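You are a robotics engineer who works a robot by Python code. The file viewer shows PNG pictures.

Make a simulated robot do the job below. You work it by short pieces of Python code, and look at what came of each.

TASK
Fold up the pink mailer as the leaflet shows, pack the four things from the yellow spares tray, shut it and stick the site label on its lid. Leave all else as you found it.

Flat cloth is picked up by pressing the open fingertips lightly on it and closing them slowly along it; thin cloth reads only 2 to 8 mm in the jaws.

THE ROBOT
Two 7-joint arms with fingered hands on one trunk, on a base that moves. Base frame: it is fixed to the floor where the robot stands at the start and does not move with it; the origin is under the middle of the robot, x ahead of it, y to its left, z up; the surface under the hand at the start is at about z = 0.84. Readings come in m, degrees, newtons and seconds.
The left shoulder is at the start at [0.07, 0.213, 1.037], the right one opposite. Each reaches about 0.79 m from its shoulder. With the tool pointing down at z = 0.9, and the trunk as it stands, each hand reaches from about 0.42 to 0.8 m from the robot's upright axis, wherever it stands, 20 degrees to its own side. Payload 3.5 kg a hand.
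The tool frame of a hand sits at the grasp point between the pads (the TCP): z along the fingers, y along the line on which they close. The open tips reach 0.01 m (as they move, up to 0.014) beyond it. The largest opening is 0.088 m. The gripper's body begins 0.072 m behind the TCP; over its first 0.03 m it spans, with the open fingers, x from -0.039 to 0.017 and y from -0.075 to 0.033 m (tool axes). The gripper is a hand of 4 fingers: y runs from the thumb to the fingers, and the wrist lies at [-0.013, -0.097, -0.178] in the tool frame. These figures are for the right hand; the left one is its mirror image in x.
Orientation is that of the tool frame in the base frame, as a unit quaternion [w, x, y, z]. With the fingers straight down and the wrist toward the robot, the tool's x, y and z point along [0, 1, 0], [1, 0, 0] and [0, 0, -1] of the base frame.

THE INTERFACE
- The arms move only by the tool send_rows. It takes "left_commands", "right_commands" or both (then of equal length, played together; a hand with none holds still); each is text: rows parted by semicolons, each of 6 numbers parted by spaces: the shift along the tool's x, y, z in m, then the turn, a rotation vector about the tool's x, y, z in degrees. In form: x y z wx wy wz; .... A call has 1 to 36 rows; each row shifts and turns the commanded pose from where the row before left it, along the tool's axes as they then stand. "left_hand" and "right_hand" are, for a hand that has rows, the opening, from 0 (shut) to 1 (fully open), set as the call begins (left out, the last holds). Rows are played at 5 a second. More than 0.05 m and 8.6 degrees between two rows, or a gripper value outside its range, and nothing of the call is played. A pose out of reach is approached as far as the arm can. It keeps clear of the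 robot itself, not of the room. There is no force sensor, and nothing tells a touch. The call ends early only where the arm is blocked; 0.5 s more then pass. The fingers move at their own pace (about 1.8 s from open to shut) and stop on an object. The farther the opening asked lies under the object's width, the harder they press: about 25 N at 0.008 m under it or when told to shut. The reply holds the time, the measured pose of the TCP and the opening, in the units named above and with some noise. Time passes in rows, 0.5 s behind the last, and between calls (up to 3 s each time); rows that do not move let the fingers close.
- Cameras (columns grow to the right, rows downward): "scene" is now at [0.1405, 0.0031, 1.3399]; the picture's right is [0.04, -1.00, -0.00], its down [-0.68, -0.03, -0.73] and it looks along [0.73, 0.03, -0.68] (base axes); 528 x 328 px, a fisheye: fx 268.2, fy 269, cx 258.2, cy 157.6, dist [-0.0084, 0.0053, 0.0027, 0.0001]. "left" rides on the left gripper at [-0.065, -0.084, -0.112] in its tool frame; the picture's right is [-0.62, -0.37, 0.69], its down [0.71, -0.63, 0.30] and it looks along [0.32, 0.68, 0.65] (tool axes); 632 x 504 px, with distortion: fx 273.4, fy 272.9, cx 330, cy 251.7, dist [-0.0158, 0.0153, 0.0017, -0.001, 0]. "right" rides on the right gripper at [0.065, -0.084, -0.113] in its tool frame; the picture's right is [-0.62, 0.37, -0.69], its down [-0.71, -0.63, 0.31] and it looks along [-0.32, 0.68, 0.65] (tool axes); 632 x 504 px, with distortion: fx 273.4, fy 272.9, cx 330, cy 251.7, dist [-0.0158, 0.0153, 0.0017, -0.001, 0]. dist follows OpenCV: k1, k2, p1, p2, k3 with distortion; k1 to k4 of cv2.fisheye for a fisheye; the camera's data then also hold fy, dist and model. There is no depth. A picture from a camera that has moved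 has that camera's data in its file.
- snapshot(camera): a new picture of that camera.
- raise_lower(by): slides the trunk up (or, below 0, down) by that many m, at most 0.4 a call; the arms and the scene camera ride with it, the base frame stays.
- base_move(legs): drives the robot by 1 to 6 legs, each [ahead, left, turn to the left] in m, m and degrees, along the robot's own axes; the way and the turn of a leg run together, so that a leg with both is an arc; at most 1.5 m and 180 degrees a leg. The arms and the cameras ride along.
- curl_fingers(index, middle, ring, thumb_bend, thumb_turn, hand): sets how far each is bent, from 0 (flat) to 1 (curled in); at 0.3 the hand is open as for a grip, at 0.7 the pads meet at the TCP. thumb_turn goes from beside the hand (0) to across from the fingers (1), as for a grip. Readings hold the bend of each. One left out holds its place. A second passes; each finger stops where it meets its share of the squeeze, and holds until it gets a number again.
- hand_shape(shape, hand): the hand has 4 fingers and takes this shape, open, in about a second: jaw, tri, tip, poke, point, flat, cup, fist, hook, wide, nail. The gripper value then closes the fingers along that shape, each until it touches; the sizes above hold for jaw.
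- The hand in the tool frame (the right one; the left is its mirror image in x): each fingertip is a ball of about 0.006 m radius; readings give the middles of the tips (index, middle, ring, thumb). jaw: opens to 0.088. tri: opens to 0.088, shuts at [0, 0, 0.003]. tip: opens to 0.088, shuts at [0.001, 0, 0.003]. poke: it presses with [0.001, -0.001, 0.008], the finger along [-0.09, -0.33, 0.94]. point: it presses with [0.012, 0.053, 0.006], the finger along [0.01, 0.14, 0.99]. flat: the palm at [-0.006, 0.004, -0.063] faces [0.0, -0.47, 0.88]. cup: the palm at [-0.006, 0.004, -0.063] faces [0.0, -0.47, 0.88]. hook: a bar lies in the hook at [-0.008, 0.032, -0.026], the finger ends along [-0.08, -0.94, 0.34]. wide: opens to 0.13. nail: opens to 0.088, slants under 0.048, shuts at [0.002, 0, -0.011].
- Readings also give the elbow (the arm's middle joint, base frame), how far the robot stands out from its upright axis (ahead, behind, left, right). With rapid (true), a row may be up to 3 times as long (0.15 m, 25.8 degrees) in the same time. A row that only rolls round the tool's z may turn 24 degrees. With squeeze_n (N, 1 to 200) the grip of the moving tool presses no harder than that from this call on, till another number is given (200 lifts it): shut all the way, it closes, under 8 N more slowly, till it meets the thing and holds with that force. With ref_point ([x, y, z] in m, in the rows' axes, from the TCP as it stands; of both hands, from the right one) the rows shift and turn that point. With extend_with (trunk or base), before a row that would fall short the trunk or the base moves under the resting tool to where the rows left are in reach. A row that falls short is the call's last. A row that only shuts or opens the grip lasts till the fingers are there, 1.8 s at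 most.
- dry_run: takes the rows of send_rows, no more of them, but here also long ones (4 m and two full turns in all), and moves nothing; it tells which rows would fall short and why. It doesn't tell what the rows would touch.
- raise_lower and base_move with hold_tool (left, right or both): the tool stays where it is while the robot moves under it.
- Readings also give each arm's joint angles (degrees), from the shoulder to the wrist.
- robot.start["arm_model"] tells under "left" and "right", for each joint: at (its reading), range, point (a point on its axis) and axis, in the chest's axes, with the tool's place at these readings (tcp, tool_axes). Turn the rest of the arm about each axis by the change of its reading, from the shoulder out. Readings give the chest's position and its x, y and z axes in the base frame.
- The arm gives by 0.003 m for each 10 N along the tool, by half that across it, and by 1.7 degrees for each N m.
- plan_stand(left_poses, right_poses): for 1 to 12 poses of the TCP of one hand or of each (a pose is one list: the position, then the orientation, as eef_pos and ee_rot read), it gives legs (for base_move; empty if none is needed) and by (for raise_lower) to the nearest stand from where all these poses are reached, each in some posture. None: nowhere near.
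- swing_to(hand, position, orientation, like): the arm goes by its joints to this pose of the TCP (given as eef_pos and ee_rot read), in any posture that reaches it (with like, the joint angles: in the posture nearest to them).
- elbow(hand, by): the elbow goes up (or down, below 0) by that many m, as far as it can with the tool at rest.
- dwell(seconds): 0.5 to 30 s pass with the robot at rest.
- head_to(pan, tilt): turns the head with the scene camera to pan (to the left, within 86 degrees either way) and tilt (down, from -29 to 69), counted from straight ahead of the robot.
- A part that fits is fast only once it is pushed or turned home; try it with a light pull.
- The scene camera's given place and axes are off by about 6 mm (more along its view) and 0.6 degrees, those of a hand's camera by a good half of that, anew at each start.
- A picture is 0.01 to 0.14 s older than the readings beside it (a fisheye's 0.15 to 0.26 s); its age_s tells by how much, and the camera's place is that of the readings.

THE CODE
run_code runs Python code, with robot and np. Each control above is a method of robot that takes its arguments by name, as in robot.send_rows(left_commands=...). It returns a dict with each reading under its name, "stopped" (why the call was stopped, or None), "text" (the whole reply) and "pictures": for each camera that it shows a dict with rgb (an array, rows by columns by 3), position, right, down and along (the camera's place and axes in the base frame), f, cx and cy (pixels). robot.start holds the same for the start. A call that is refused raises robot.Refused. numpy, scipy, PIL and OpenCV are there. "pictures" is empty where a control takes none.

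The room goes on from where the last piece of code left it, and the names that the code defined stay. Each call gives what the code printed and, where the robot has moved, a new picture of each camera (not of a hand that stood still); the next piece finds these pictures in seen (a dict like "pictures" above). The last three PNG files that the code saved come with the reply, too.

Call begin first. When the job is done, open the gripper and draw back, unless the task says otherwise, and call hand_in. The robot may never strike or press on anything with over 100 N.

Request:
begin()

```text
The code runs in /workdir/runs/start0.
time_s: 0.0
left_eef_pos: [0.5558, 0.0828, 1.12]
left_ee_rot: [-0.001, 0.707, 0.707, 0.0]
left_opening: 0.0875
left_shape: jaw
left_bend: [0.3, 0.3, 0.3, 0.3, 0.97]
left_fingertips: [[-0.0045, 0.0486, 0.0025], [0.0088, 0.0508, 0.0036], [0.0225, 0.0503, -0.0001], [0.0006, -0.0506, 0.0012]]
left_joint angles: [163.6, -3.2, 23.0, 81.4, 23.3, -44.4, -0.2]
left_elbow: [0.1782, 0.1865, 1.3114]
right_eef_pos: [0.4459, -0.3403, 1.0824]
right_ee_rot: [-0.001, 0.707, 0.707, 0.0]
right_opening: 0.0876
right_shape: jaw
right_bend: [0.3, 0.3, 0.3, 0.3, 0.97]
right_fingertips: [[0.0042, 0.0485, 0.002], [-0.0086, 0.0501, 0.0023], [-0.0232, 0.0501, 0.0], [-0.0004, -0.0504, 0.0011]]
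right_joint angles: [169.9, -11.0, -49.5, 108.3, -48.5, -30.9, -3.6]
right_elbow: [0.1429, -0.1809, 1.3234]
trunk travel left (down, up): [-0.6, 0.24]
robot x, y, heading: [0.003, 0.0004, -0.2]
stands out: [0.62, 0.265, 0.268, 0.391]
chest position: [0.0031, -0.0013, 1.0368]
chest axes: [[1.0, 0.0, -0.0025], [0.0, 1.0, 0.0006], [0.0025, -0.0006, 1.0]]
head pan, tilt: [2.5, 42.8]
at 0 s; pictures: scene, right, left
```

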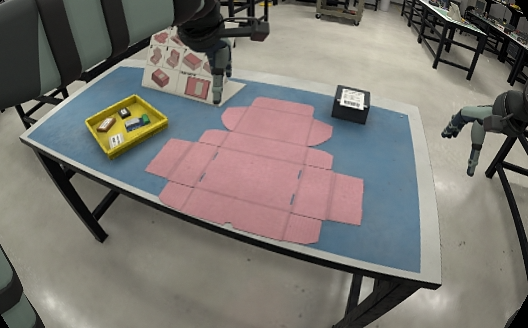

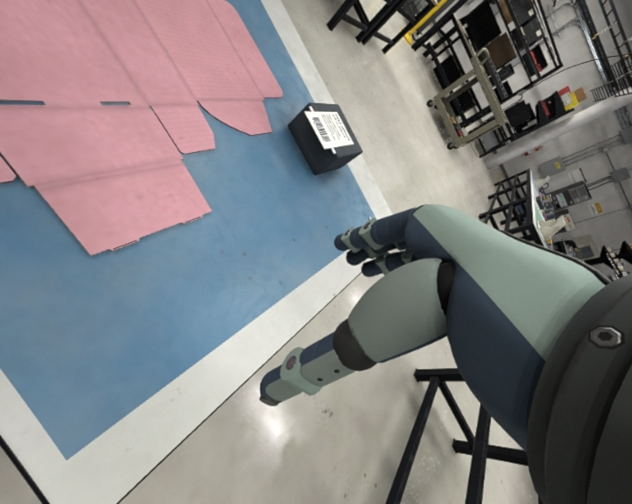

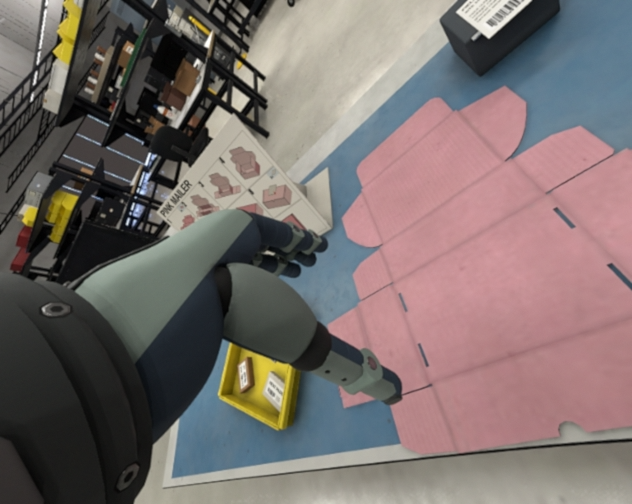

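```python
import numpy as np, cv2, json
from PIL import Image
s=robot.start
print(s.keys())
for k,v in s['pictures'].items():
    print(k,{a:(b if a!='rgb' else b.shape) for a,b in v.items()})
print(s['arm_model'])
def save(img,name,scale=1,crop=None):
    a=img['rgb'] if isinstance(img,dict) else img
    if crop is not None:
        x0,y0,x1,y1=crop; a=a[y0:y1,x0:x1]
    if scale!=1: a=cv2.resize(a,None,fx=scale,fy=scale,interpolation=cv2.INTER_CUBIC)
    Image.fromarray(a).save(name)
save(s['pictures']['scene'],'a.png',3)
```

```text
dict_keys(['stopped', 'text', 'time_s', 'left_eef_pos', 'left_ee_rot', 'left_opening', 'left_shape', 'left_bend', 'left_fingertips', 'left_joint angles', 'left_elbow', 'right_eef_pos', 'right_ee_rot', 'right_opening', 'right_shape', 'right_bend', 'right_fingertips', 'right_joint angles', 'right_elbow', 'trunk travel left (down, up)', 'robot x, y, heading', 'stands out', 'chest position', 'chest axes', 'head pan, tilt', 'pictures', 'arm_model'])
scene {'position': array([0.1405, 0.0031, 1.3399]), 'right': array([ 4.36e-02, -9.99e-01, -7.00e-04]), 'down': array([-0.6807, -0.0292, -0.732 ]), 'along': array([ 0.7313,  0.0324, -0.6813]), 'f': 268.2, 'cx': 258.2, 'cy': 157.6, 'fy': 269.0, 'dist': array([-0.0084,  0.0053,  0.0027,  0.0001]), 'model': 'fisheye', 'age_s': 0.224, 'rgb': (328, 528, 3)}
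right {'position': array([ 0.3627, -0.2753,  1.1958]), 'right': array([ 0.3687, -0.6204,  0.6922]), 'down': array([-0.6312, -0.7138, -0.3034]), 'along': array([ 0.6823, -0.3252, -0.6548]), 'f': 273.4, 'cx': 330.0, 'cy': 251.7, 'fy': 272.9, 'dist': array([-0.0158,  0.0153,  0.0017, -0.001 ,  0.    ]), 'model': 'radial', 'age_s': 0.037, 'rgb': (504, 632, 3)}
left {'position': array([0.4722, 0.0187, 1.2324]), 'right': array([-0.3692, -0.6197, -0.6925]), 'down': array([-0.6295,  0.715 , -0.3042]), 'along': array([ 0.6837,  0.3236, -0.654 ]), 'f': 273.4, 'cx': 330.0, 'cy': 251.7, 'fy': 272.9, 'dist': array([-0.0158,  0.0153,  0.0017, -0.001 ,  0.    ]), 'model': 'radial', 'age_s': 0.044, 'rgb': (504, 632, 3)}
{'left': {'at': [163.62, -3.24, 22.98, 81.42, 23.33, -44.43, -0.19], 'range': [[-66.0, 170.0], [-23.0, 147.0], [-147.0, 147.0], [2.0, 144.0], [-84.0, 84.0], [-115.0, 115.0], [-172.0, 172.0]], 'point': [[0.0674, 0.146, 0.0002], [0.0674, 0.2135, 0.0002], [0.0922, 0.2086, 0.0851], [0.1752, 0.1857, 0.275], [0.381, 0.0985, 0.2743], [0.4525, 0.0987, 0.2638], [0.4858, 0.0986, 0.2201]], 'axis': [[0.0, -1.0, 0.0006], [-0.9601, 0.0002, 0.2796], [-0.2792, 0.0559, -0.9586], [0.3894, 0.9191, -0.0598], [0.1451, 0.0029, 0.9894], [0.0025, -1.0, 0.0025], [-0.605, 0.0005, 0.7962]], 'slides': [False, False, False, False, False, False, False], 'tcp': [0.5501, 0.0859, 0.0864], 'tool_axes': [[0.0001, 1.0, -0.0006], [1.0, -0.0001, 0.004], [0.004, -0.0006, -1.0]]}, 'right': {'at': [169.85, -11.01, -49.48, 108.32, -48.47, -30.92, -3.55], 'range': [[-66.0, 170.0], [-23.0, 147.0], [-147.0, 147.0], [2.0, 144.0], [-84.0, 84.0], [-115.0, 115.0], [-172.0, 172.0]], 'point': [[0.0674, -0.1448, 0.0004], [0.0674, -0.2123, 0.0005], [0.0826, -0.1953, 0.086], [0.137, -0.1773, 0.2866], [0.2758, -0.3492, 0.2524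], [0.3428, -0.3515, 0.2255], [0.3761, -0.3515, 0.1817]], 'axis': [[0.0, -1.0, 0.0006], [0.9848, -0.0001, -0.1738], [0.1706, 0.1916, 0.9665], [0.727, 0.6376, -0.2547], [-0.371, 0.0527, -0.9271], [-0.0495, -0.9981, -0.0369], [0.6049, -0.0005, -0.7963]], 'slides': [False, False, False, False, False, False, False], 'tcp': [0.4404, -0.339, 0.048], 'tool_axes': [[0.0001, 1.0, -0.0006], [1.0, -0.0001, 0.0039], [0.0039, -0.0006, -1.0]]}}
at 0 s; pictures: a.png
```

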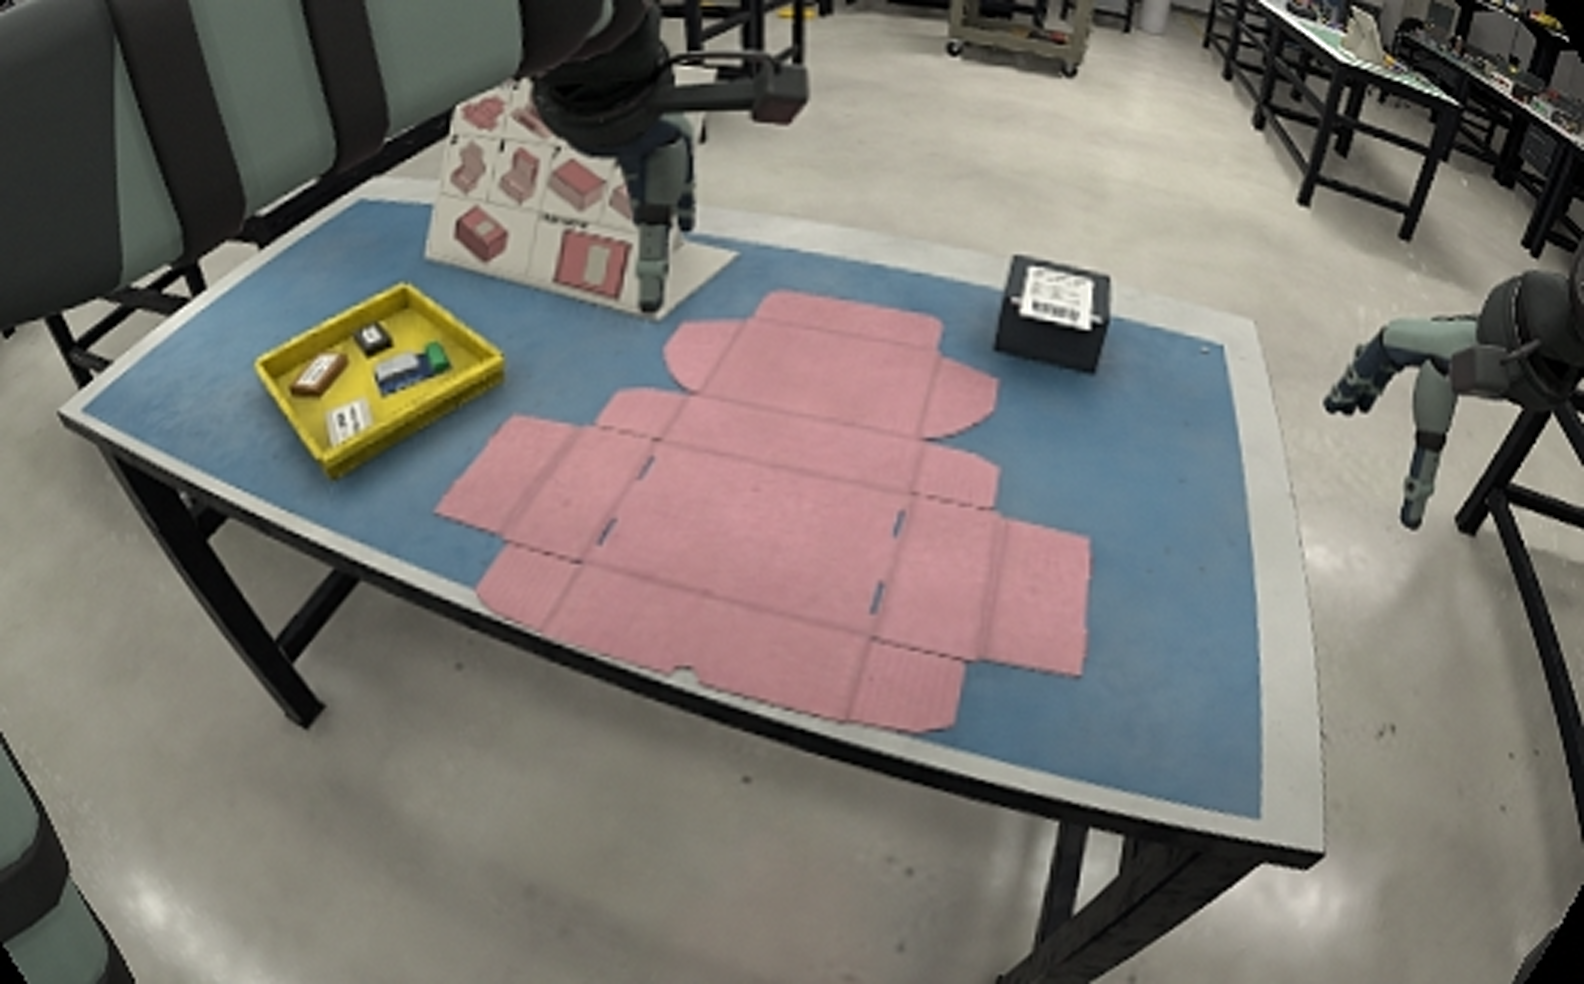

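```python
from scipy.spatial.transform import Rotation as Rot, Slerp
import time
np.set_printoptions(precision=4,suppress=True,linewidth=160)
def camR(c): return np.array([c['right'],c['down'],c['along']]).T
def Kmat(c): return np.array([[c['f'],0,c['cx']],[0,c.get('fy',c['f']),c['cy']],[0,0,1.]])
def rays(c,uv):
    uv=np.array(uv,float).reshape(-1,1,2)
    if c['model']=='fisheye': n=cv2.fisheye.undistortPoints(uv,Kmat(c),np.array(c['dist'],float).reshape(4,1))
    else: n=cv2.undistortPoints(uv,Kmat(c),np.array(c['dist'],float))
    n=n.reshape(-1,2); d=np.c_[n,np.ones(len(n))]@camR(c).T
    return d/np.linalg.norm(d,axis=1,keepdims=True)
def onz(c,uv,z=0.84):
    d=rays(c,uv); p=np.array(c['position']); t=(z-p[2])/d[:,2]
    return p+d*t[:,None]
def proj(c,P):
    P=np.array(P,float).reshape(-1,3); q=(P-c['position'])@np.linalg.inv(camR(c)).T
    if c['model']=='fisheye':
        r=np.hypot(q[:,0],q[:,1]); th=np.arctan2(r,q[:,2]); k=c['dist']
        td=th*(1+k[0]*th**2+k[1]*th**4+k[2]*th**6+k[3]*th**8); sc=td/np.maximum(r,1e-9)
        return np.c_[c['cx']+c['f']*q[:,0]*sc,c['cy']+c['fy']*q[:,1]*sc]
    z=np.maximum(q[:,2],1e-4); x=q[:,0]/z;y=q[:,1]/z; k1,k2,p1,p2,k3=c['dist']; r2=x*x+y*y
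    f=1+k1*r2+k2*r2**2+k3*r2**3
    xd=x*f+2*p1*x*y+p2*(r2+2*x*x); yd=y*f+p1*(r2+2*y*y)+2*p2*x*y
    o=np.c_[c['cx']+c['f']*xd,c['cy']+c['fy']*yd]; o[q[:,2]<=1e-4]=-1e4
    return o
def tri(obs):
    A=np.zeros((3,3));b=np.zeros(3)
    for c,uv in obs:
        d=rays(c,[uv])[0];M=np.eye(3)-np.outer(d,d);A+=M;b+=M@c['position']
    p=np.linalg.solve(A,b)
    return p,[np.round(proj(c,p)[0]-uv,1) for c,uv in obs]
def ortho(c,x0,x1,y0,y1,z=0.84,res=0.0005):
    xs=np.arange(x1,x0,-res);ys=np.arange(y1,y0,-res)
    X,Y=np.meshgrid(xs,ys,indexing='ij')
    uv=proj(c,np.c_[X.ravel(),Y.ravel(),np.full(X.size,z)]).reshape(X.shape+(2,)).astype(np.float32)
    return cv2.remap(c['rgb'],uv[...,0],uv[...,1],cv2.INTER_CUBIC)
def q2R(q): return Rot.from_quat([q[1],q[2],q[3],q[0]]).as_matrix()
def R2q(R): 
    q=Rot.from_matrix(R).as_quat(); return [q[3],q[0],q[1],q[2]]
sc=s['pictures']['scene']
for n,uv in dict(tblFL=(60,412),tblFR=(1322,855),tblBR=(1255,320),tblBL=(370,180),baseFL=(580,565),baseFR=(875,637),baseBR=(912,493),baseBL=(660,440),tray=(380,380),label=(1055,295),leafL=(425,260),leafR=(660,320)).items():
    print(n,onz(sc,[np.array(uv)/3])[0])
print(tri([(s['pictures']['scene'],(1090/3,537/3)),(s['pictures']['right'],(212,211))]))
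print(tri([(s['pictures']['scene'],(1082/3,675/3)),(s['pictures']['right'],(91,255))]))
save(ortho(sc,0.25,1.05,-0.45,0.75,res=0.001),'a.png')
```

```text
tblFL [0.7607 1.0567 0.84  ]
tblFR [ 0.2915 -0.3845  0.84  ]
tblBR [ 1.0141 -0.6226  0.84  ]
tblBL [1.4649 0.838  0.84  ]
baseFL [0.5582 0.1835 0.84  ]
baseFR [ 0.4978 -0.0574  0.84  ]
baseBR [ 0.6559 -0.0974  0.84  ]
baseBL [0.7185 0.1389 0.84  ]
tray [0.8145 0.49   0.84  ]
label [ 1.0289 -0.3208  0.84  ]
leafL [1.108  0.5549 0.84  ]
leafR [0.9335 0.1727 0.84  ]
(array([ 0.6051, -0.2555,  0.8401]), [array([0.1, 0.2]), array([ 0.2, -0.4])])
(array([ 0.4617, -0.2165,  0.8407]), [array([-0. , -0.1]), array([-0.1,  0.2])])
at 0 s; pictures: a.png
```

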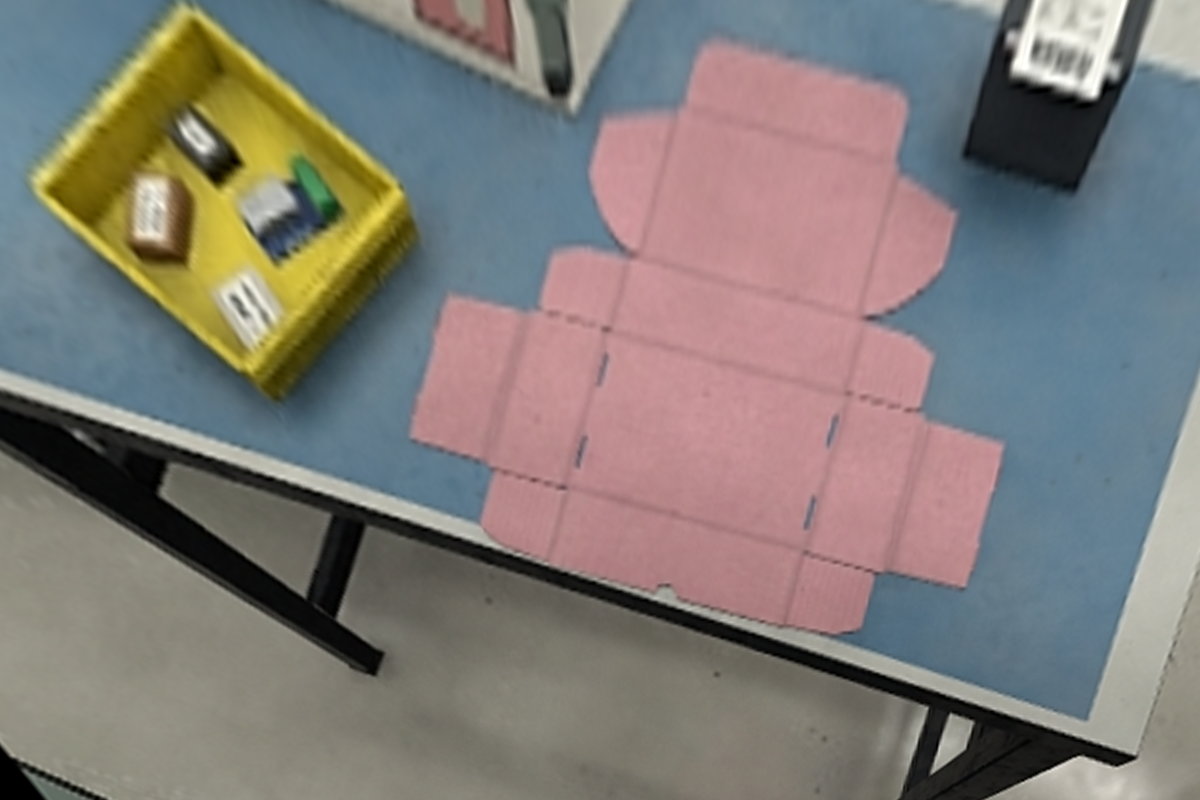

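```python
last=robot.start
CMD={}
def meas(h,r=None):
    r=r or last
    return np.array(r[h+'_eef_pos'],float),q2R(r[h+'_ee_rot'])
def sync(h=None):
    for k in ([h] if h else ['left','right']): CMD[k]=meas(k)
sync()
def upd(r):
    global last
    last=r; return r
R0=np.array([[0,1,0],[1,0,0],[0,0,-1.]]).T
def Rz(a): return Rot.from_euler('z',a,degrees=True).as_matrix()
def Ry(a): return Rot.from_euler('y',a,degrees=True).as_matrix()
def Rx(a): return Rot.from_euler('x',a,degrees=True).as_matrix()
def interp(a,b,n):
    sl=Slerp([0,1],Rot.from_matrix([a[1],b[1]]))
    return [(a[0]+(b[0]-a[0])*t,sl(t).as_matrix()) for t in np.arange(1,n+1)/n]
def nsteps(a,b,step,ang):
    return max(1,int(np.ceil(np.linalg.norm(b[0]-a[0])/step-1e-6)),int(np.ceil(np.degrees(Rot.from_matrix(a[1].T@b[1]).magnitude())/ang-1e-6)))
def rowtxt(a,seq):
    out=[]
    for b in seq:
        d=a[1].T@(b[0]-a[0]); w=np.degrees(Rot.from_matrix(a[1].T@b[1]).as_rotvec())
        out.append(' '.join('%.5f'%v for v in d)+' '+' '.join('%.4f'%v for v in w)); a=b
    return '; '.join(out)
def status(r=None):
    r=r or last
    for h in ['left','right']:
        p,R=meas(h,r)
        print(h,'pos',p,'err',(p-CMD[h][0]).round(4),'angerr %.1f'%np.degrees(Rot.from_matrix(R.T@CMD[h][1]).magnitude()),'open',r[h+'_opening'],r[h+'_shape'],'q',r[h+'_joint angles'])
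    print('t',r['time_s'],'base',r['robot x, y, heading'],'chest',r['chest position'],'stopped',r['stopped'])
CAMT={'left':(np.array([-0.065,-0.084,-0.112]),None),'right':(np.array([0.065,-0.084,-0.113]),None)}
for h in ['left','right']:
    p,R=meas(h,robot.start); c=robot.start['pictures'][h]
    CAMT[h]=(R.T@(c['position']-p),R.T@camR(c))
print(CAMT)
def lookpose(h,C,T,Rn,px=None):
    px=px or ((420,170) if h=='left' else (230,170))
    d=np.array([(px[0]-330)/273.4,(px[1]-251.7)/272.9,1]);d/=np.linalg.norm(d)
    a=Rn@CAMT[h][1]@d; b=np.array(T)-C; b=b/np.linalg.norm(b)
    ax=np.cross(a,b); R=Rot.from_rotvec(ax/np.linalg.norm(ax)*np.arctan2(np.linalg.norm(ax),a@b)).as_matrix()@Rn
    return np.array(C)-R@CAMT[h][0],R
P=lookpose('left',np.array([0.70,0.44,1.13]),[1.05,0.34,0.96],R0)
print(P)
r=robot.dry_run(left_commands=rowtxt(CMD['left'],[P]))
print(r['text'])
```

```text
{'left': (array([-0.0639, -0.0838, -0.1124]), array([[-0.6207,  0.7146,  0.3227],
       [-0.3682, -0.6291,  0.6846],
       [ 0.6921,  0.3061,  0.6535]])), 'right': (array([ 0.0652, -0.0834, -0.1132]), array([[-0.6194, -0.7142, -0.3261],
       [ 0.3677, -0.6308,  0.6832],
       [-0.6936,  0.3033,  0.6534]]))}
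(array([0.8233, 0.4792, 1.0463]), array([[ 0.1199,  0.936 ,  0.3309],
       [ 0.9848, -0.0699, -0.1593],
       [-0.126 ,  0.345 , -0.9301]]))
left hand would fall short: row 1 (row 1: the arm is stretched; short by 0.15 m and 7.0 degrees; no clear posture reaches the last pose from here; it does with the base 0.2 m ahead and 0.0 to the left; with extend_with the robot looks for a place from which the rows are in reach)
left fingertips at the last pose, as now bent (base frame): [[0.868, 0.473, 1.063], [0.871, 0.486, 1.06], [0.872, 0.501, 1.061], [0.776, 0.485, 1.029]]
at 0 s; pictures: scene
```

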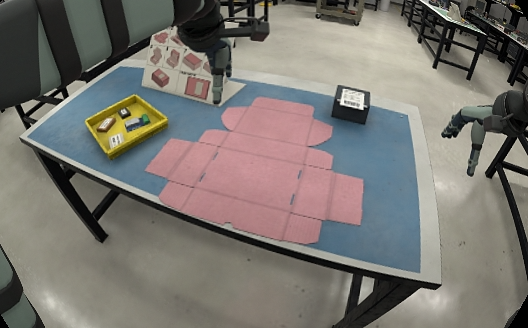

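```python
def send(L=None,R=None,lh=None,rh=None,quiet=True,**kw):
    # L,R: lists of absolute poses (one per row)
    n=max(len(L or []),len(R or []))
    if L is not None: L=list(L)+[L[-1]]*(n-len(L))
    if R is not None: R=list(R)+[R[-1]]*(n-len(R))
    i=0
    while i<n:
        a={}
        if L is not None:
            a['left_commands']=rowtxt(CMD['left'],L[i:i+36])
            if lh is not None and i==0:a['left_hand']=lh
        if R is not None:
            a['right_commands']=rowtxt(CMD['right'],R[i:i+36])
            if rh is not None and i==0:a['right_hand']=rh
        r=upd(robot.send_rows(**a,**kw))
        if L is not None: CMD['left']=L[i:i+36][-1]
        if R is not None: CMD['right']=R[i:i+36][-1]
        i+=36
        if r['stopped']:
            print('STOPPED',r['stopped']); print(r['text'])
            if L is not None: sync('left')
            if R is not None: sync('right')
            raise RuntimeError('stopped')
    if not quiet: print(r['text'])
    return r
def path(h,wps,step=0.03,ang=7,start=None):
    a=start or CMD[h];out=[]
    for b in wps:
        b=(np.array(b[0],float),a[1] if b[1] is None else b[1])
        out+=interp(a,b,nsteps(a,b,step,ang));a=b
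    return out
def go(h,p,R=None,step=0.03,ang=7,g=None,**kw):
    seq=path(h,[(p,R)],step,ang)
    return send(L=seq,lh=g,**kw) if h=='left' else send(R=seq,rh=g,**kw)
def dry(h,wps):
    r=robot.dry_run(**{h+'_commands':rowtxt(CMD[h],[(np.array(p,float),R) for p,R in wps])}); print(r['text'].split('\n')[0]); return r
def base_to(x,y,hd,**kw):
    x0,y0,h0=last['robot x, y, heading']
    d=Rz(h0).T@np.array([x-x0,y-y0,0])
    r=upd(robot.base_move(legs=[[float(d[0]),float(d[1]),0.0],[0.0,0.0,float(hd-h0)]] if abs(hd-h0)>0.3 else [[float(d[0]),float(d[1]),0.0]],**kw))
    sync(); return r
def snap(c):
    r=robot.snapshot(camera=c); return r['pictures'][c]
r=upd(robot.base_move(legs=[[0,0,-15]]));sync()
r=base_to(0.13,0.22,-15)
print(r['text'])
P=lookpose('left',np.array([0.76,0.42,1.13]),[1.05,0.34,0.96],Rz(-15)@R0)
print(P); dry('left',[P])
```

```text
time_s: 3.8
left_eef_pos: [0.689, 0.1581, 1.1209]
left_ee_rot: [-0.001, 0.795, 0.607, -0.001]
left_opening: 0.0875
left_shape: jaw
left_bend: [0.3, 0.3, 0.3, 0.3, 0.97]
left_fingertips: [[-0.0045, 0.0486, 0.0025], [0.0088, 0.0508, 0.0036], [0.0225, 0.0503, -0.0001], [0.0006, -0.0506, 0.0012]]
left_joint angles: [163.5, -3.3, 22.9, 81.3, 23.3, -44.5, -0.2]
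left_elbow: [0.352, 0.3506, 1.3107]
right_eef_pos: [0.4707, -0.2242, 1.0826]
right_ee_rot: [-0.002, 0.795, 0.607, -0.001]
right_opening: 0.0876
right_shape: jaw
right_bend: [0.3, 0.3, 0.3, 0.3, 0.97]
right_fingertips: [[0.0042, 0.0485, 0.002], [-0.0086, 0.0501, 0.0023], [-0.0232, 0.0501, 0.0], [-0.0004, -0.0504, 0.0011]]
right_joint angles: [169.8, -11.0, -49.4, 108.2, -48.5, -31.0, -3.4]
right_elbow: [0.2175, 0.0135, 1.323]
trunk travel left (down, up): [-0.6, 0.24]
robot x, y, heading: [0.1304, 0.2205, -15.3]
stands out: [0.62, 0.265, 0.269, 0.389]
chest position: [0.1324, 0.2212, 1.0368]
chest axes: [[0.9645, -0.264, -0.0027], [0.264, 0.9645, -0.0004], [0.0027, -0.0003, 1.0]]
head pan, tilt: [2.5, 42.8]
(array([0.8831, 0.4644, 1.0488]), array([[ 0.1833,  0.9388,  0.2917],
       [ 0.9827, -0.1833, -0.0275],
       [ 0.0277,  0.2916, -0.9561]]))
every row is in reach
at 4 s; pictures: scene, right, left
```

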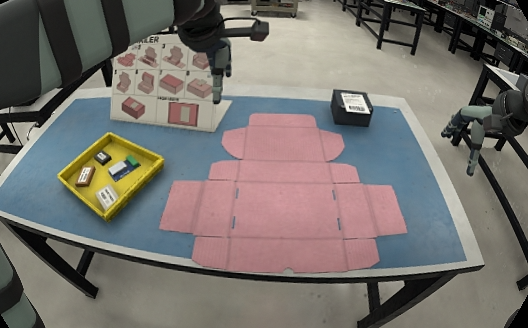

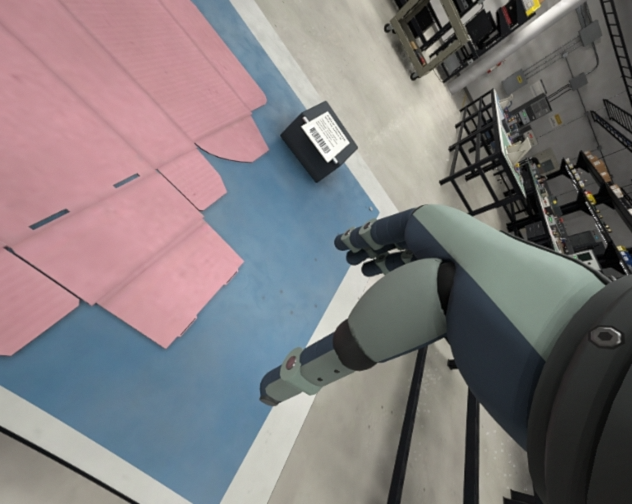

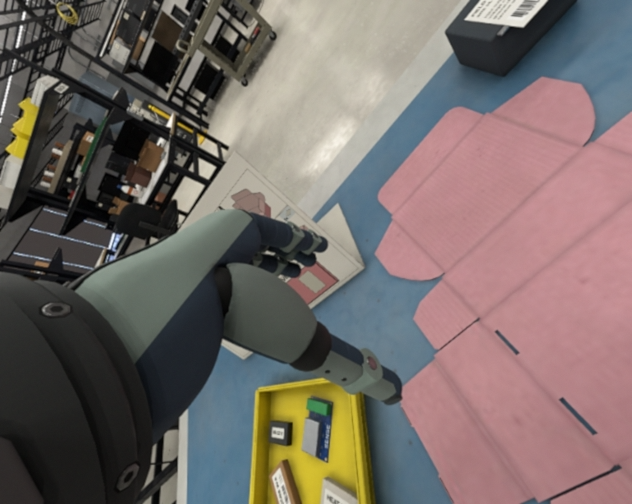

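```python
PICS={}
PICS['s1']=seen['scene'];PICS['r1']=seen['right'];PICS['l1']=seen['left']
print(tri([(s['pictures']['scene'],(660/3,320/3)),(seen['left'],(365,267))]))
print(tri([(s['pictures']['left'],(236,114)),(seen['left'],(235,150))]))
r=go('left',P[0],P[1]); status()
c=snap('left');PICS['leaf1']=c
def view(c,T,up=(0,0,1),fov=60,size=(1200,900)):
    a=np.array(T,float)-c['position'];a/=np.linalg.norm(a)
    rr=np.cross(a,up);rr/=np.linalg.norm(rr);dd=np.cross(a,rr)
    f=size[0]/2/np.tan(np.radians(fov/2))
    u,v=np.meshgrid(np.arange(size[0])-size[0]/2,np.arange(size[1])-size[1]/2)
    Pp=c['position']+a+np.outer(u.ravel()/f,rr)+np.outer(v.ravel()/f,dd)
    uv=proj(c,Pp).reshape(size[1],size[0],2).astype(np.float32)
    return cv2.remap(c['rgb'],uv[...,0],uv[...,1],cv2.INTER_CUBIC)
save(view(c,[1.05,0.34,0.96],fov=75),'a.png')
```

```text
(array([0.9239, 0.1728, 0.8455]), [array([-0.6,  0.1]), array([ 0.3, -1.1])])
(array([1.0695, 0.1101, 1.0971]), [array([-0.9, -1.1]), array([1.2, 1.1])])
left pos [0.883  0.4647 1.0475] err [-0.0001  0.0003 -0.0013] angerr 0.1 open 0.0875 jaw q [147.8, 28.3, -2.4, 69.4, 4.0, -21.6, -28.4]
right pos [ 0.4716 -0.224   1.0832] err [0.0009 0.0002 0.0006] angerr 0.0 open 0.0876 jaw q [169.9, -11.0, -49.5, 108.3, -48.5, -31.0, -3.5]
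t 6.9 base [0.1304, 0.2206, -15.3] chest [0.1325, 0.2214, 1.0368] stopped None
at 7 s; pictures: scene, left, a.png
```

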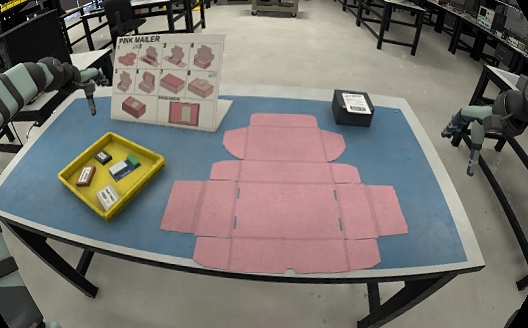

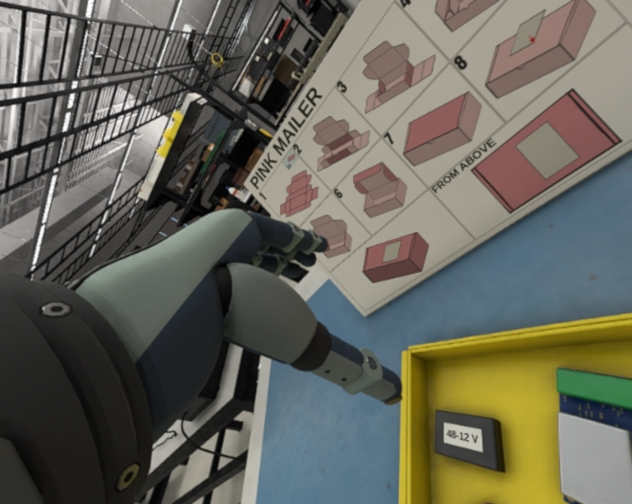

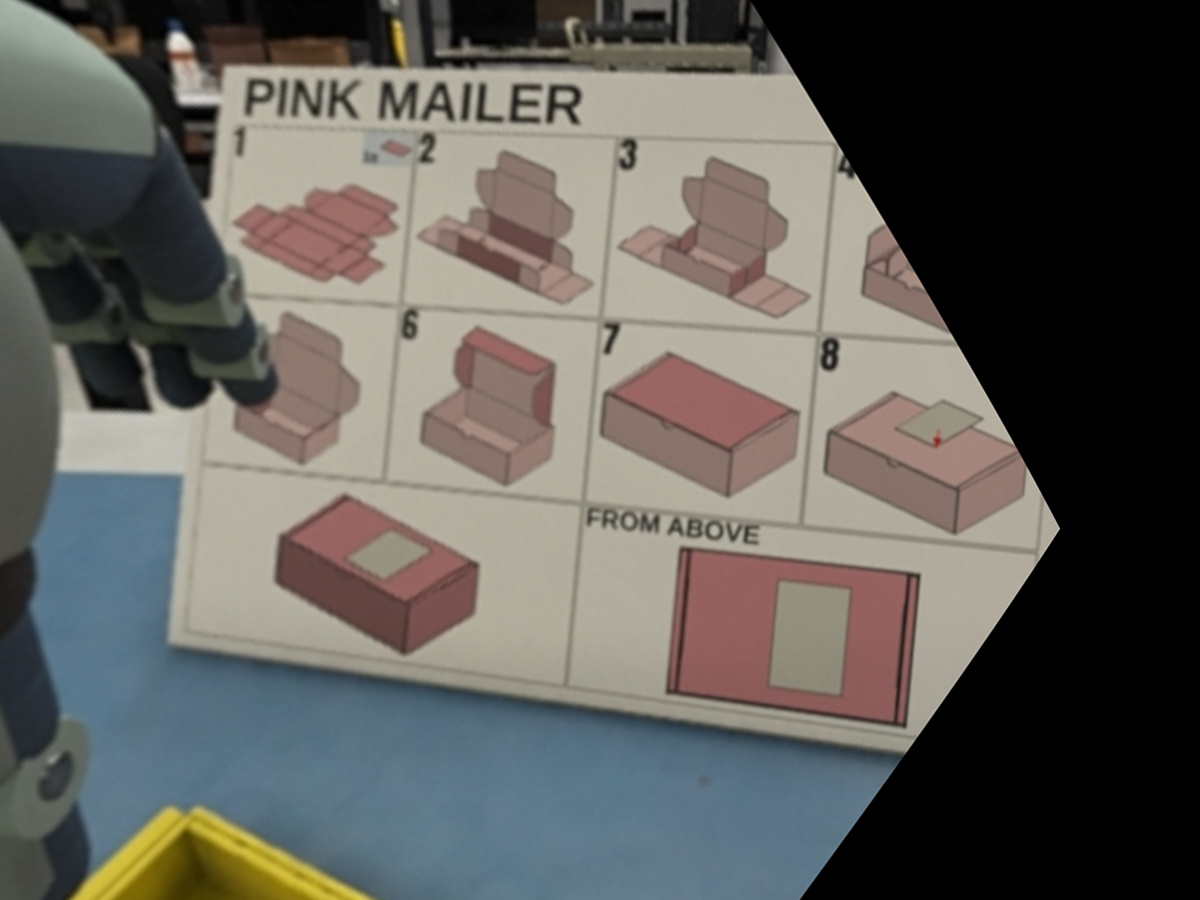

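```python
P=lookpose('left',np.array([0.80,0.30,1.14]),[1.04,0.21,1.02],Rz(-15)@R0,px=(420,150))
print(P); dry('left',[P])
go('left',P[0],P[1]); c=snap('left');PICS['leaf2']=c
save(view(c,[1.04,0.22,1.0],fov=65),'a.png')
P=lookpose('left',np.array([0.79,0.47,1.13]),[1.10,0.43,0.98],Rz(-5)@R0,px=(400,150))
print(P); dry('left',[P])
go('left',P[0],P[1]); c=snap('left');PICS['leaf3']=c
save(view(c,[1.10,0.40,0.99],fov=55),'b.png')
```

```text
(array([0.9254, 0.3381, 1.059 ]), array([[ 0.2042,  0.9295,  0.3071],
       [ 0.9788, -0.1896, -0.0769],
       [-0.0133,  0.3163, -0.9486]]))
every row is in reach
(array([0.9022, 0.5315, 1.0442]), array([[ 0.0287,  0.9642,  0.2637],
       [ 0.9996, -0.03  ,  0.0008],
       [ 0.0087,  0.2635, -0.9646]]))
every row is in reach
at 12 s; pictures: scene, left, a.png, b.png
```

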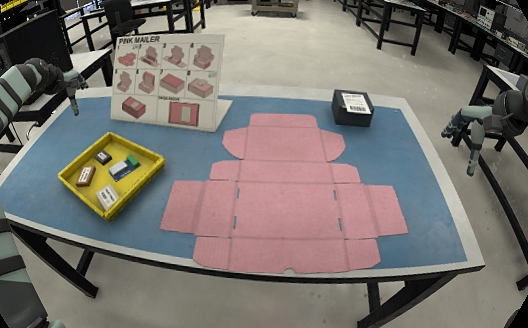

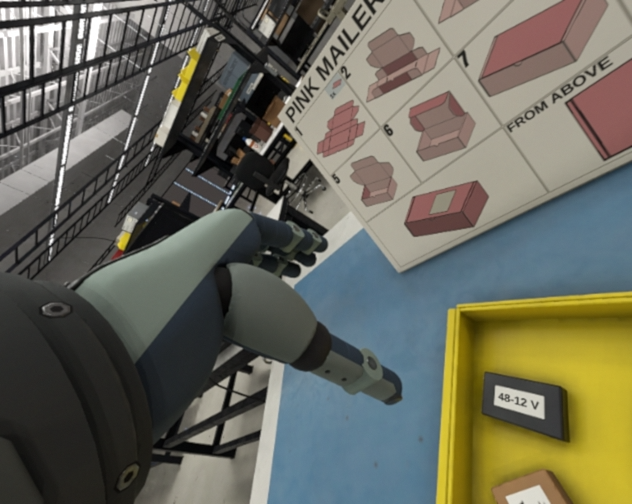

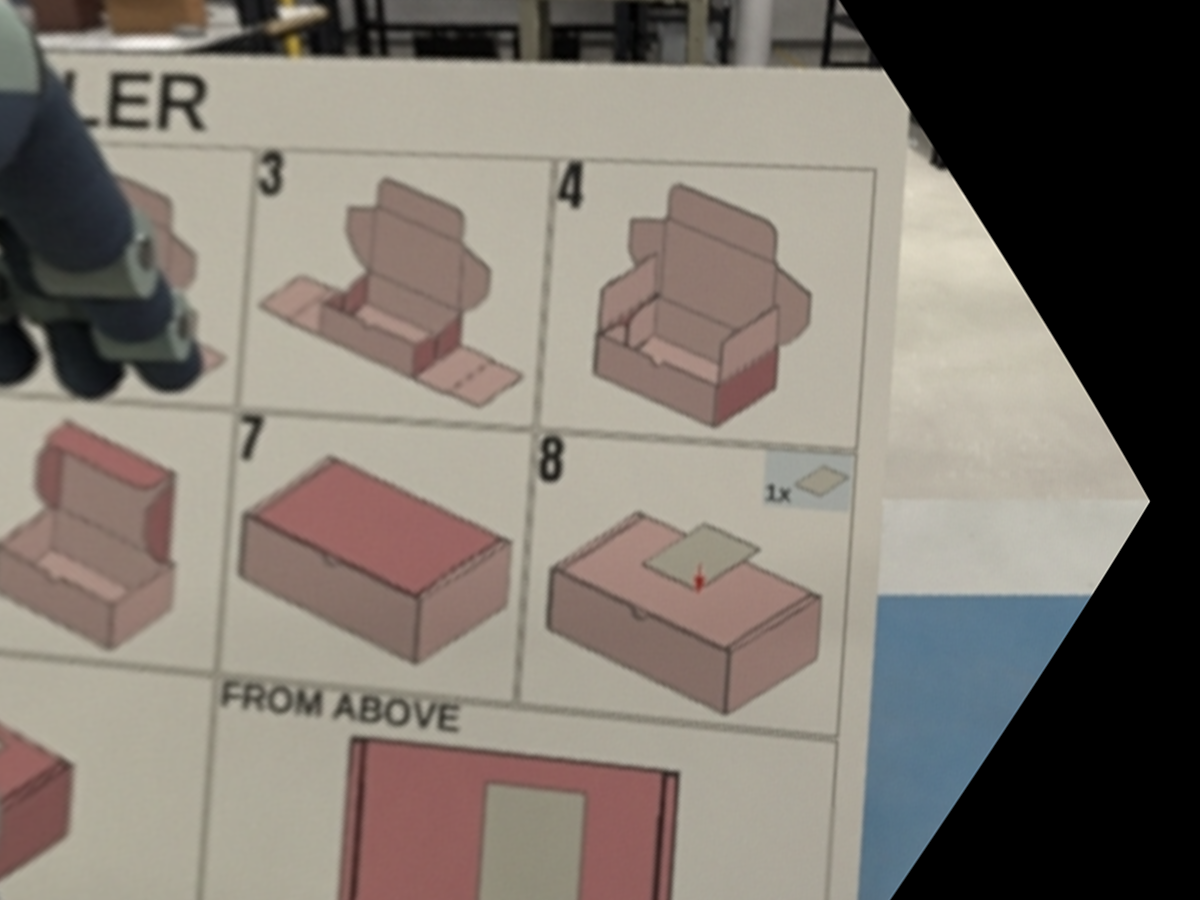

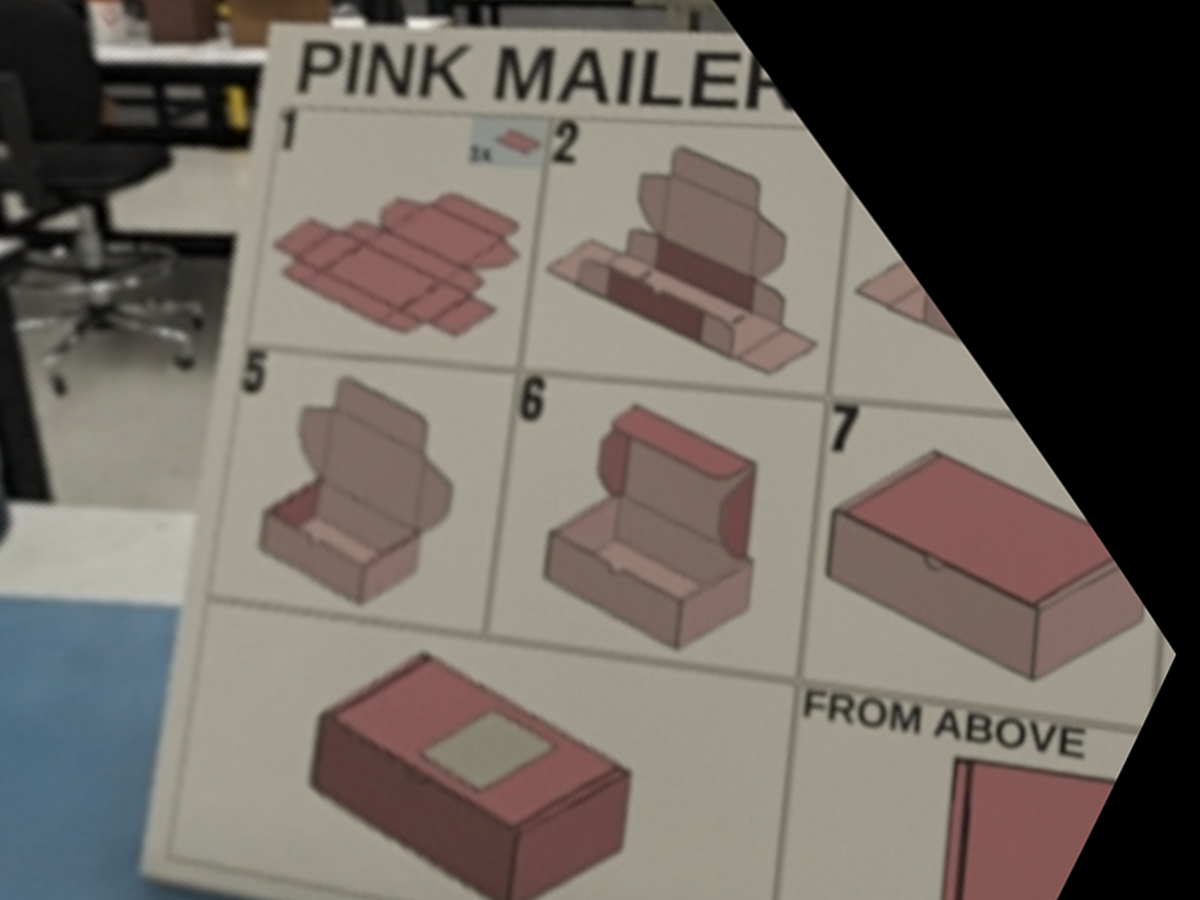

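```python
v=view(PICS['leaf1'],[1.05,0.34,0.96],fov=75)
H=cv2.getPerspectiveTransform(np.float32([[681,547],[920,574],[905,726],[667,692]]),np.float32([[100,100],[100+245*3,100],[100+245*3,100+165*3],[100,100+165*3]]))
save(cv2.warpPerspective(v,H,(940,700)),'a.png')
print(cv2.perspectiveTransform(np.float32([[[778,580],[851,588],[841,696],[769,686]]]),H)[0]/3-100/3)
go('left',[0.85,0.50,1.08],Rz(-5)@R0)
P=lookpose('left',np.array([0.72,0.42,1.12]),[0.80,0.48,0.84],Rz(-15)@R0,px=(470,300))
print(P); dry('left',[P])
go('left',P[0],P[1]); c=snap('left');PICS['tray1']=c
save(ortho(c,0.62,0.98,0.28,0.68,z=0.85,res=0.0004),'b.png')
```

```text
[[104.4453  24.2949]
 [178.7534  23.6783]
 [179.3429 142.3572]
 [105.8035 142.3462]]
(array([0.8044, 0.4848, 1.0086]), array([[ 0.2009,  0.9755, -0.0901],
       [ 0.9692, -0.1845,  0.1631],
       [ 0.1425, -0.1201, -0.9825]]))
every row is in reach
at 14 s; pictures: scene, left, a.png, b.png
```

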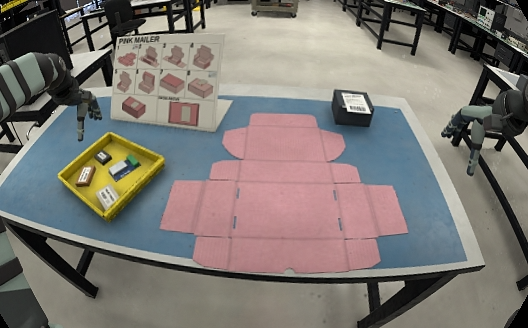

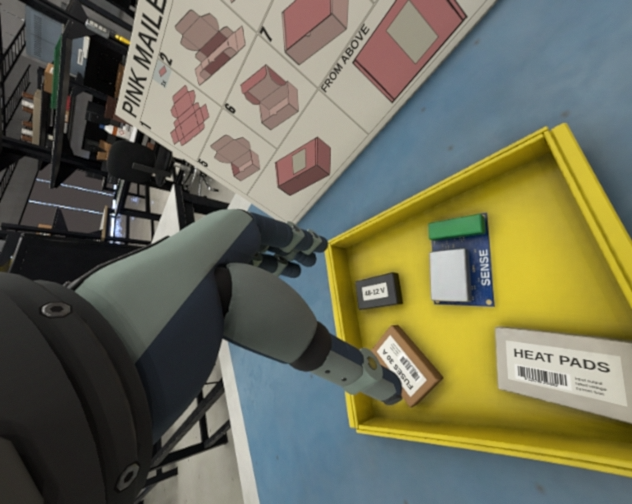

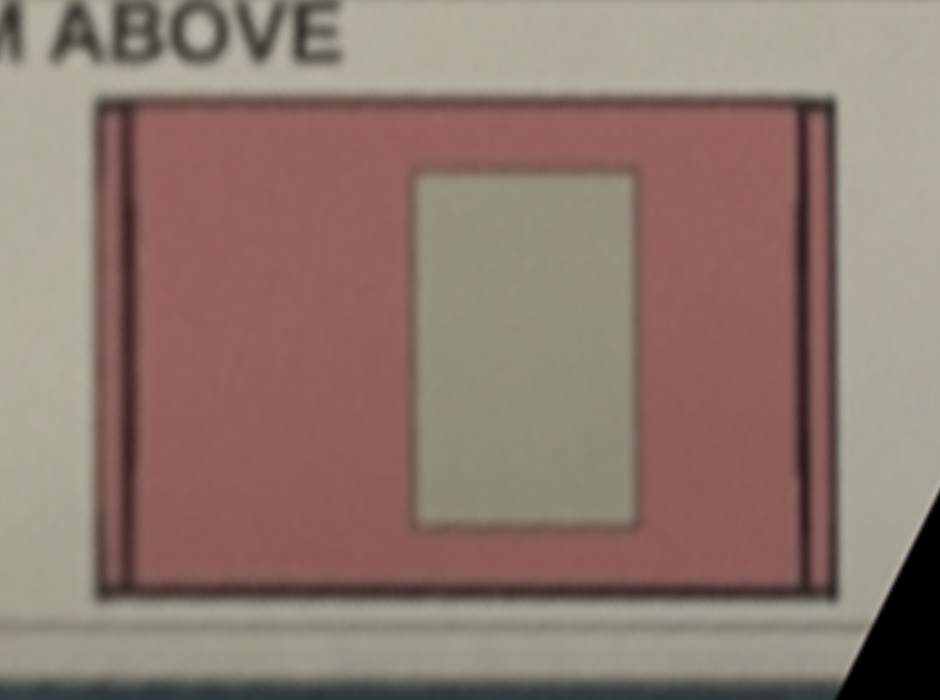

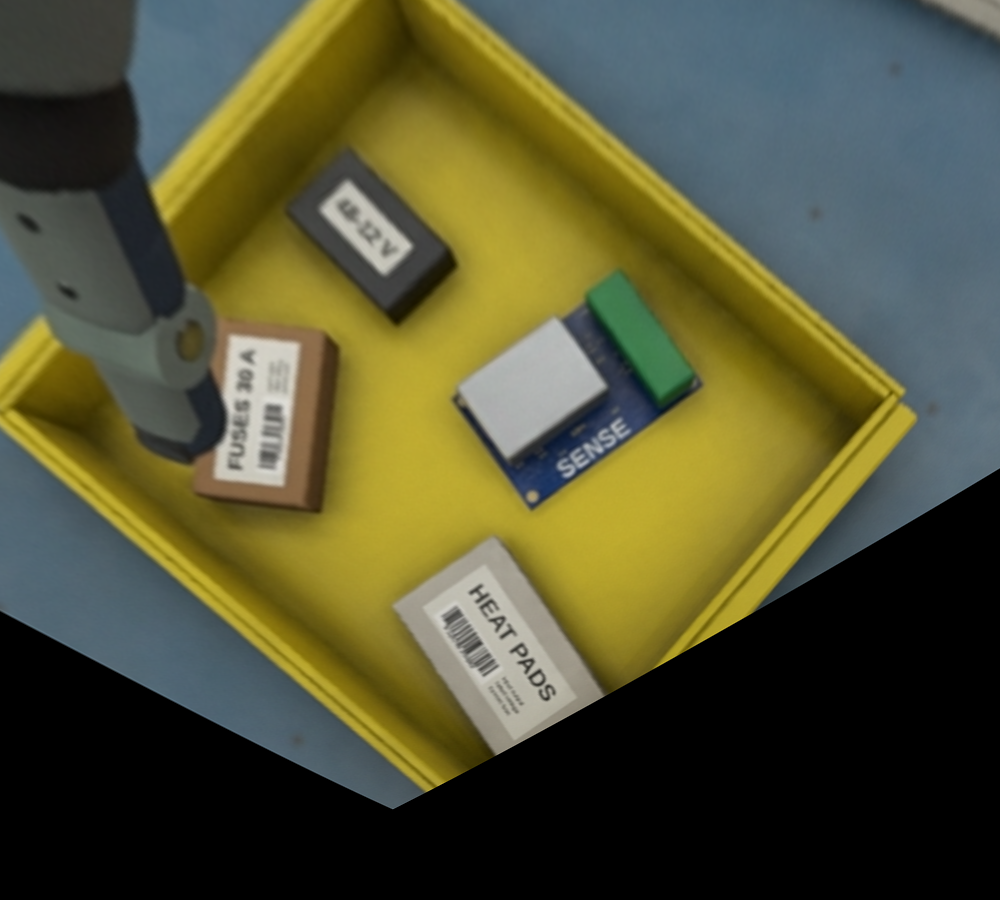

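```python
P=lookpose('right',np.array([0.72,-0.22,1.10]),[0.93,-0.28,0.90],Rz(-30)@R0,px=(200,200))
print(P); dry('right',[P])
go('right',[0.62,-0.26,1.10],Rz(-20)@R0)
go('right',P[0],P[1]); c=snap('right');PICS['lab1']=c
save(view(c,[0.93,-0.28,0.90],fov=50),'a.png')
P=lookpose('left',np.array([0.55,0.20,1.16]),[0.62,0.16,0.84],Rz(-15)@R0,px=(480,280))
print(P); dry('left',[P])
go('left',[0.78,0.44,1.08])
go('left',P[0],P[1]); c=snap('left');PICS['m1']=c
save(ortho(c,0.40,0.95,-0.15,0.40,z=0.842,res=0.0005),'b.png')
status()
```

```text
(array([ 0.7872, -0.3197,  1.0023]), array([[ 0.4604,  0.8582,  0.2268],
       [ 0.8839, -0.4668, -0.0283],
       [ 0.0816,  0.2135, -0.9735]]))
right hand would fall short: row 1 (row 1: the arm is stretched; short by 0.005 m and 0.0 degrees; the last pose is in reach with the trunk moved by 0.05 m; with extend_with the robot looks for a place from which the rows are in reach)
(array([0.6296, 0.2289, 1.0313]), array([[ 0.2835,  0.946 , -0.1576],
       [ 0.9529, -0.2963, -0.0646],
       [-0.1078, -0.1319, -0.9854]]))
every row is in reach
left pos [0.6301 0.2286 1.0302] err [ 0.0005 -0.0003 -0.0011] angerr 0.2 open 0.0878 jaw q [170.1, 12.8, 21.6, 110.3, 20.5, -31.9, 0.0]
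right pos [ 0.7827 -0.3203  1.0055] err [-0.0045 -0.0006  0.0032] angerr 0.4 open 0.0876 jaw q [106.8, 13.4, -2.8, 8.8, -5.5, -47.9, 5.6]
t 22.8 base [0.1304, 0.2206, -15.3] chest [0.1345, 0.219, 1.0373] stopped None
at 23 s; pictures: scene, right, left, a.png, b.png
```

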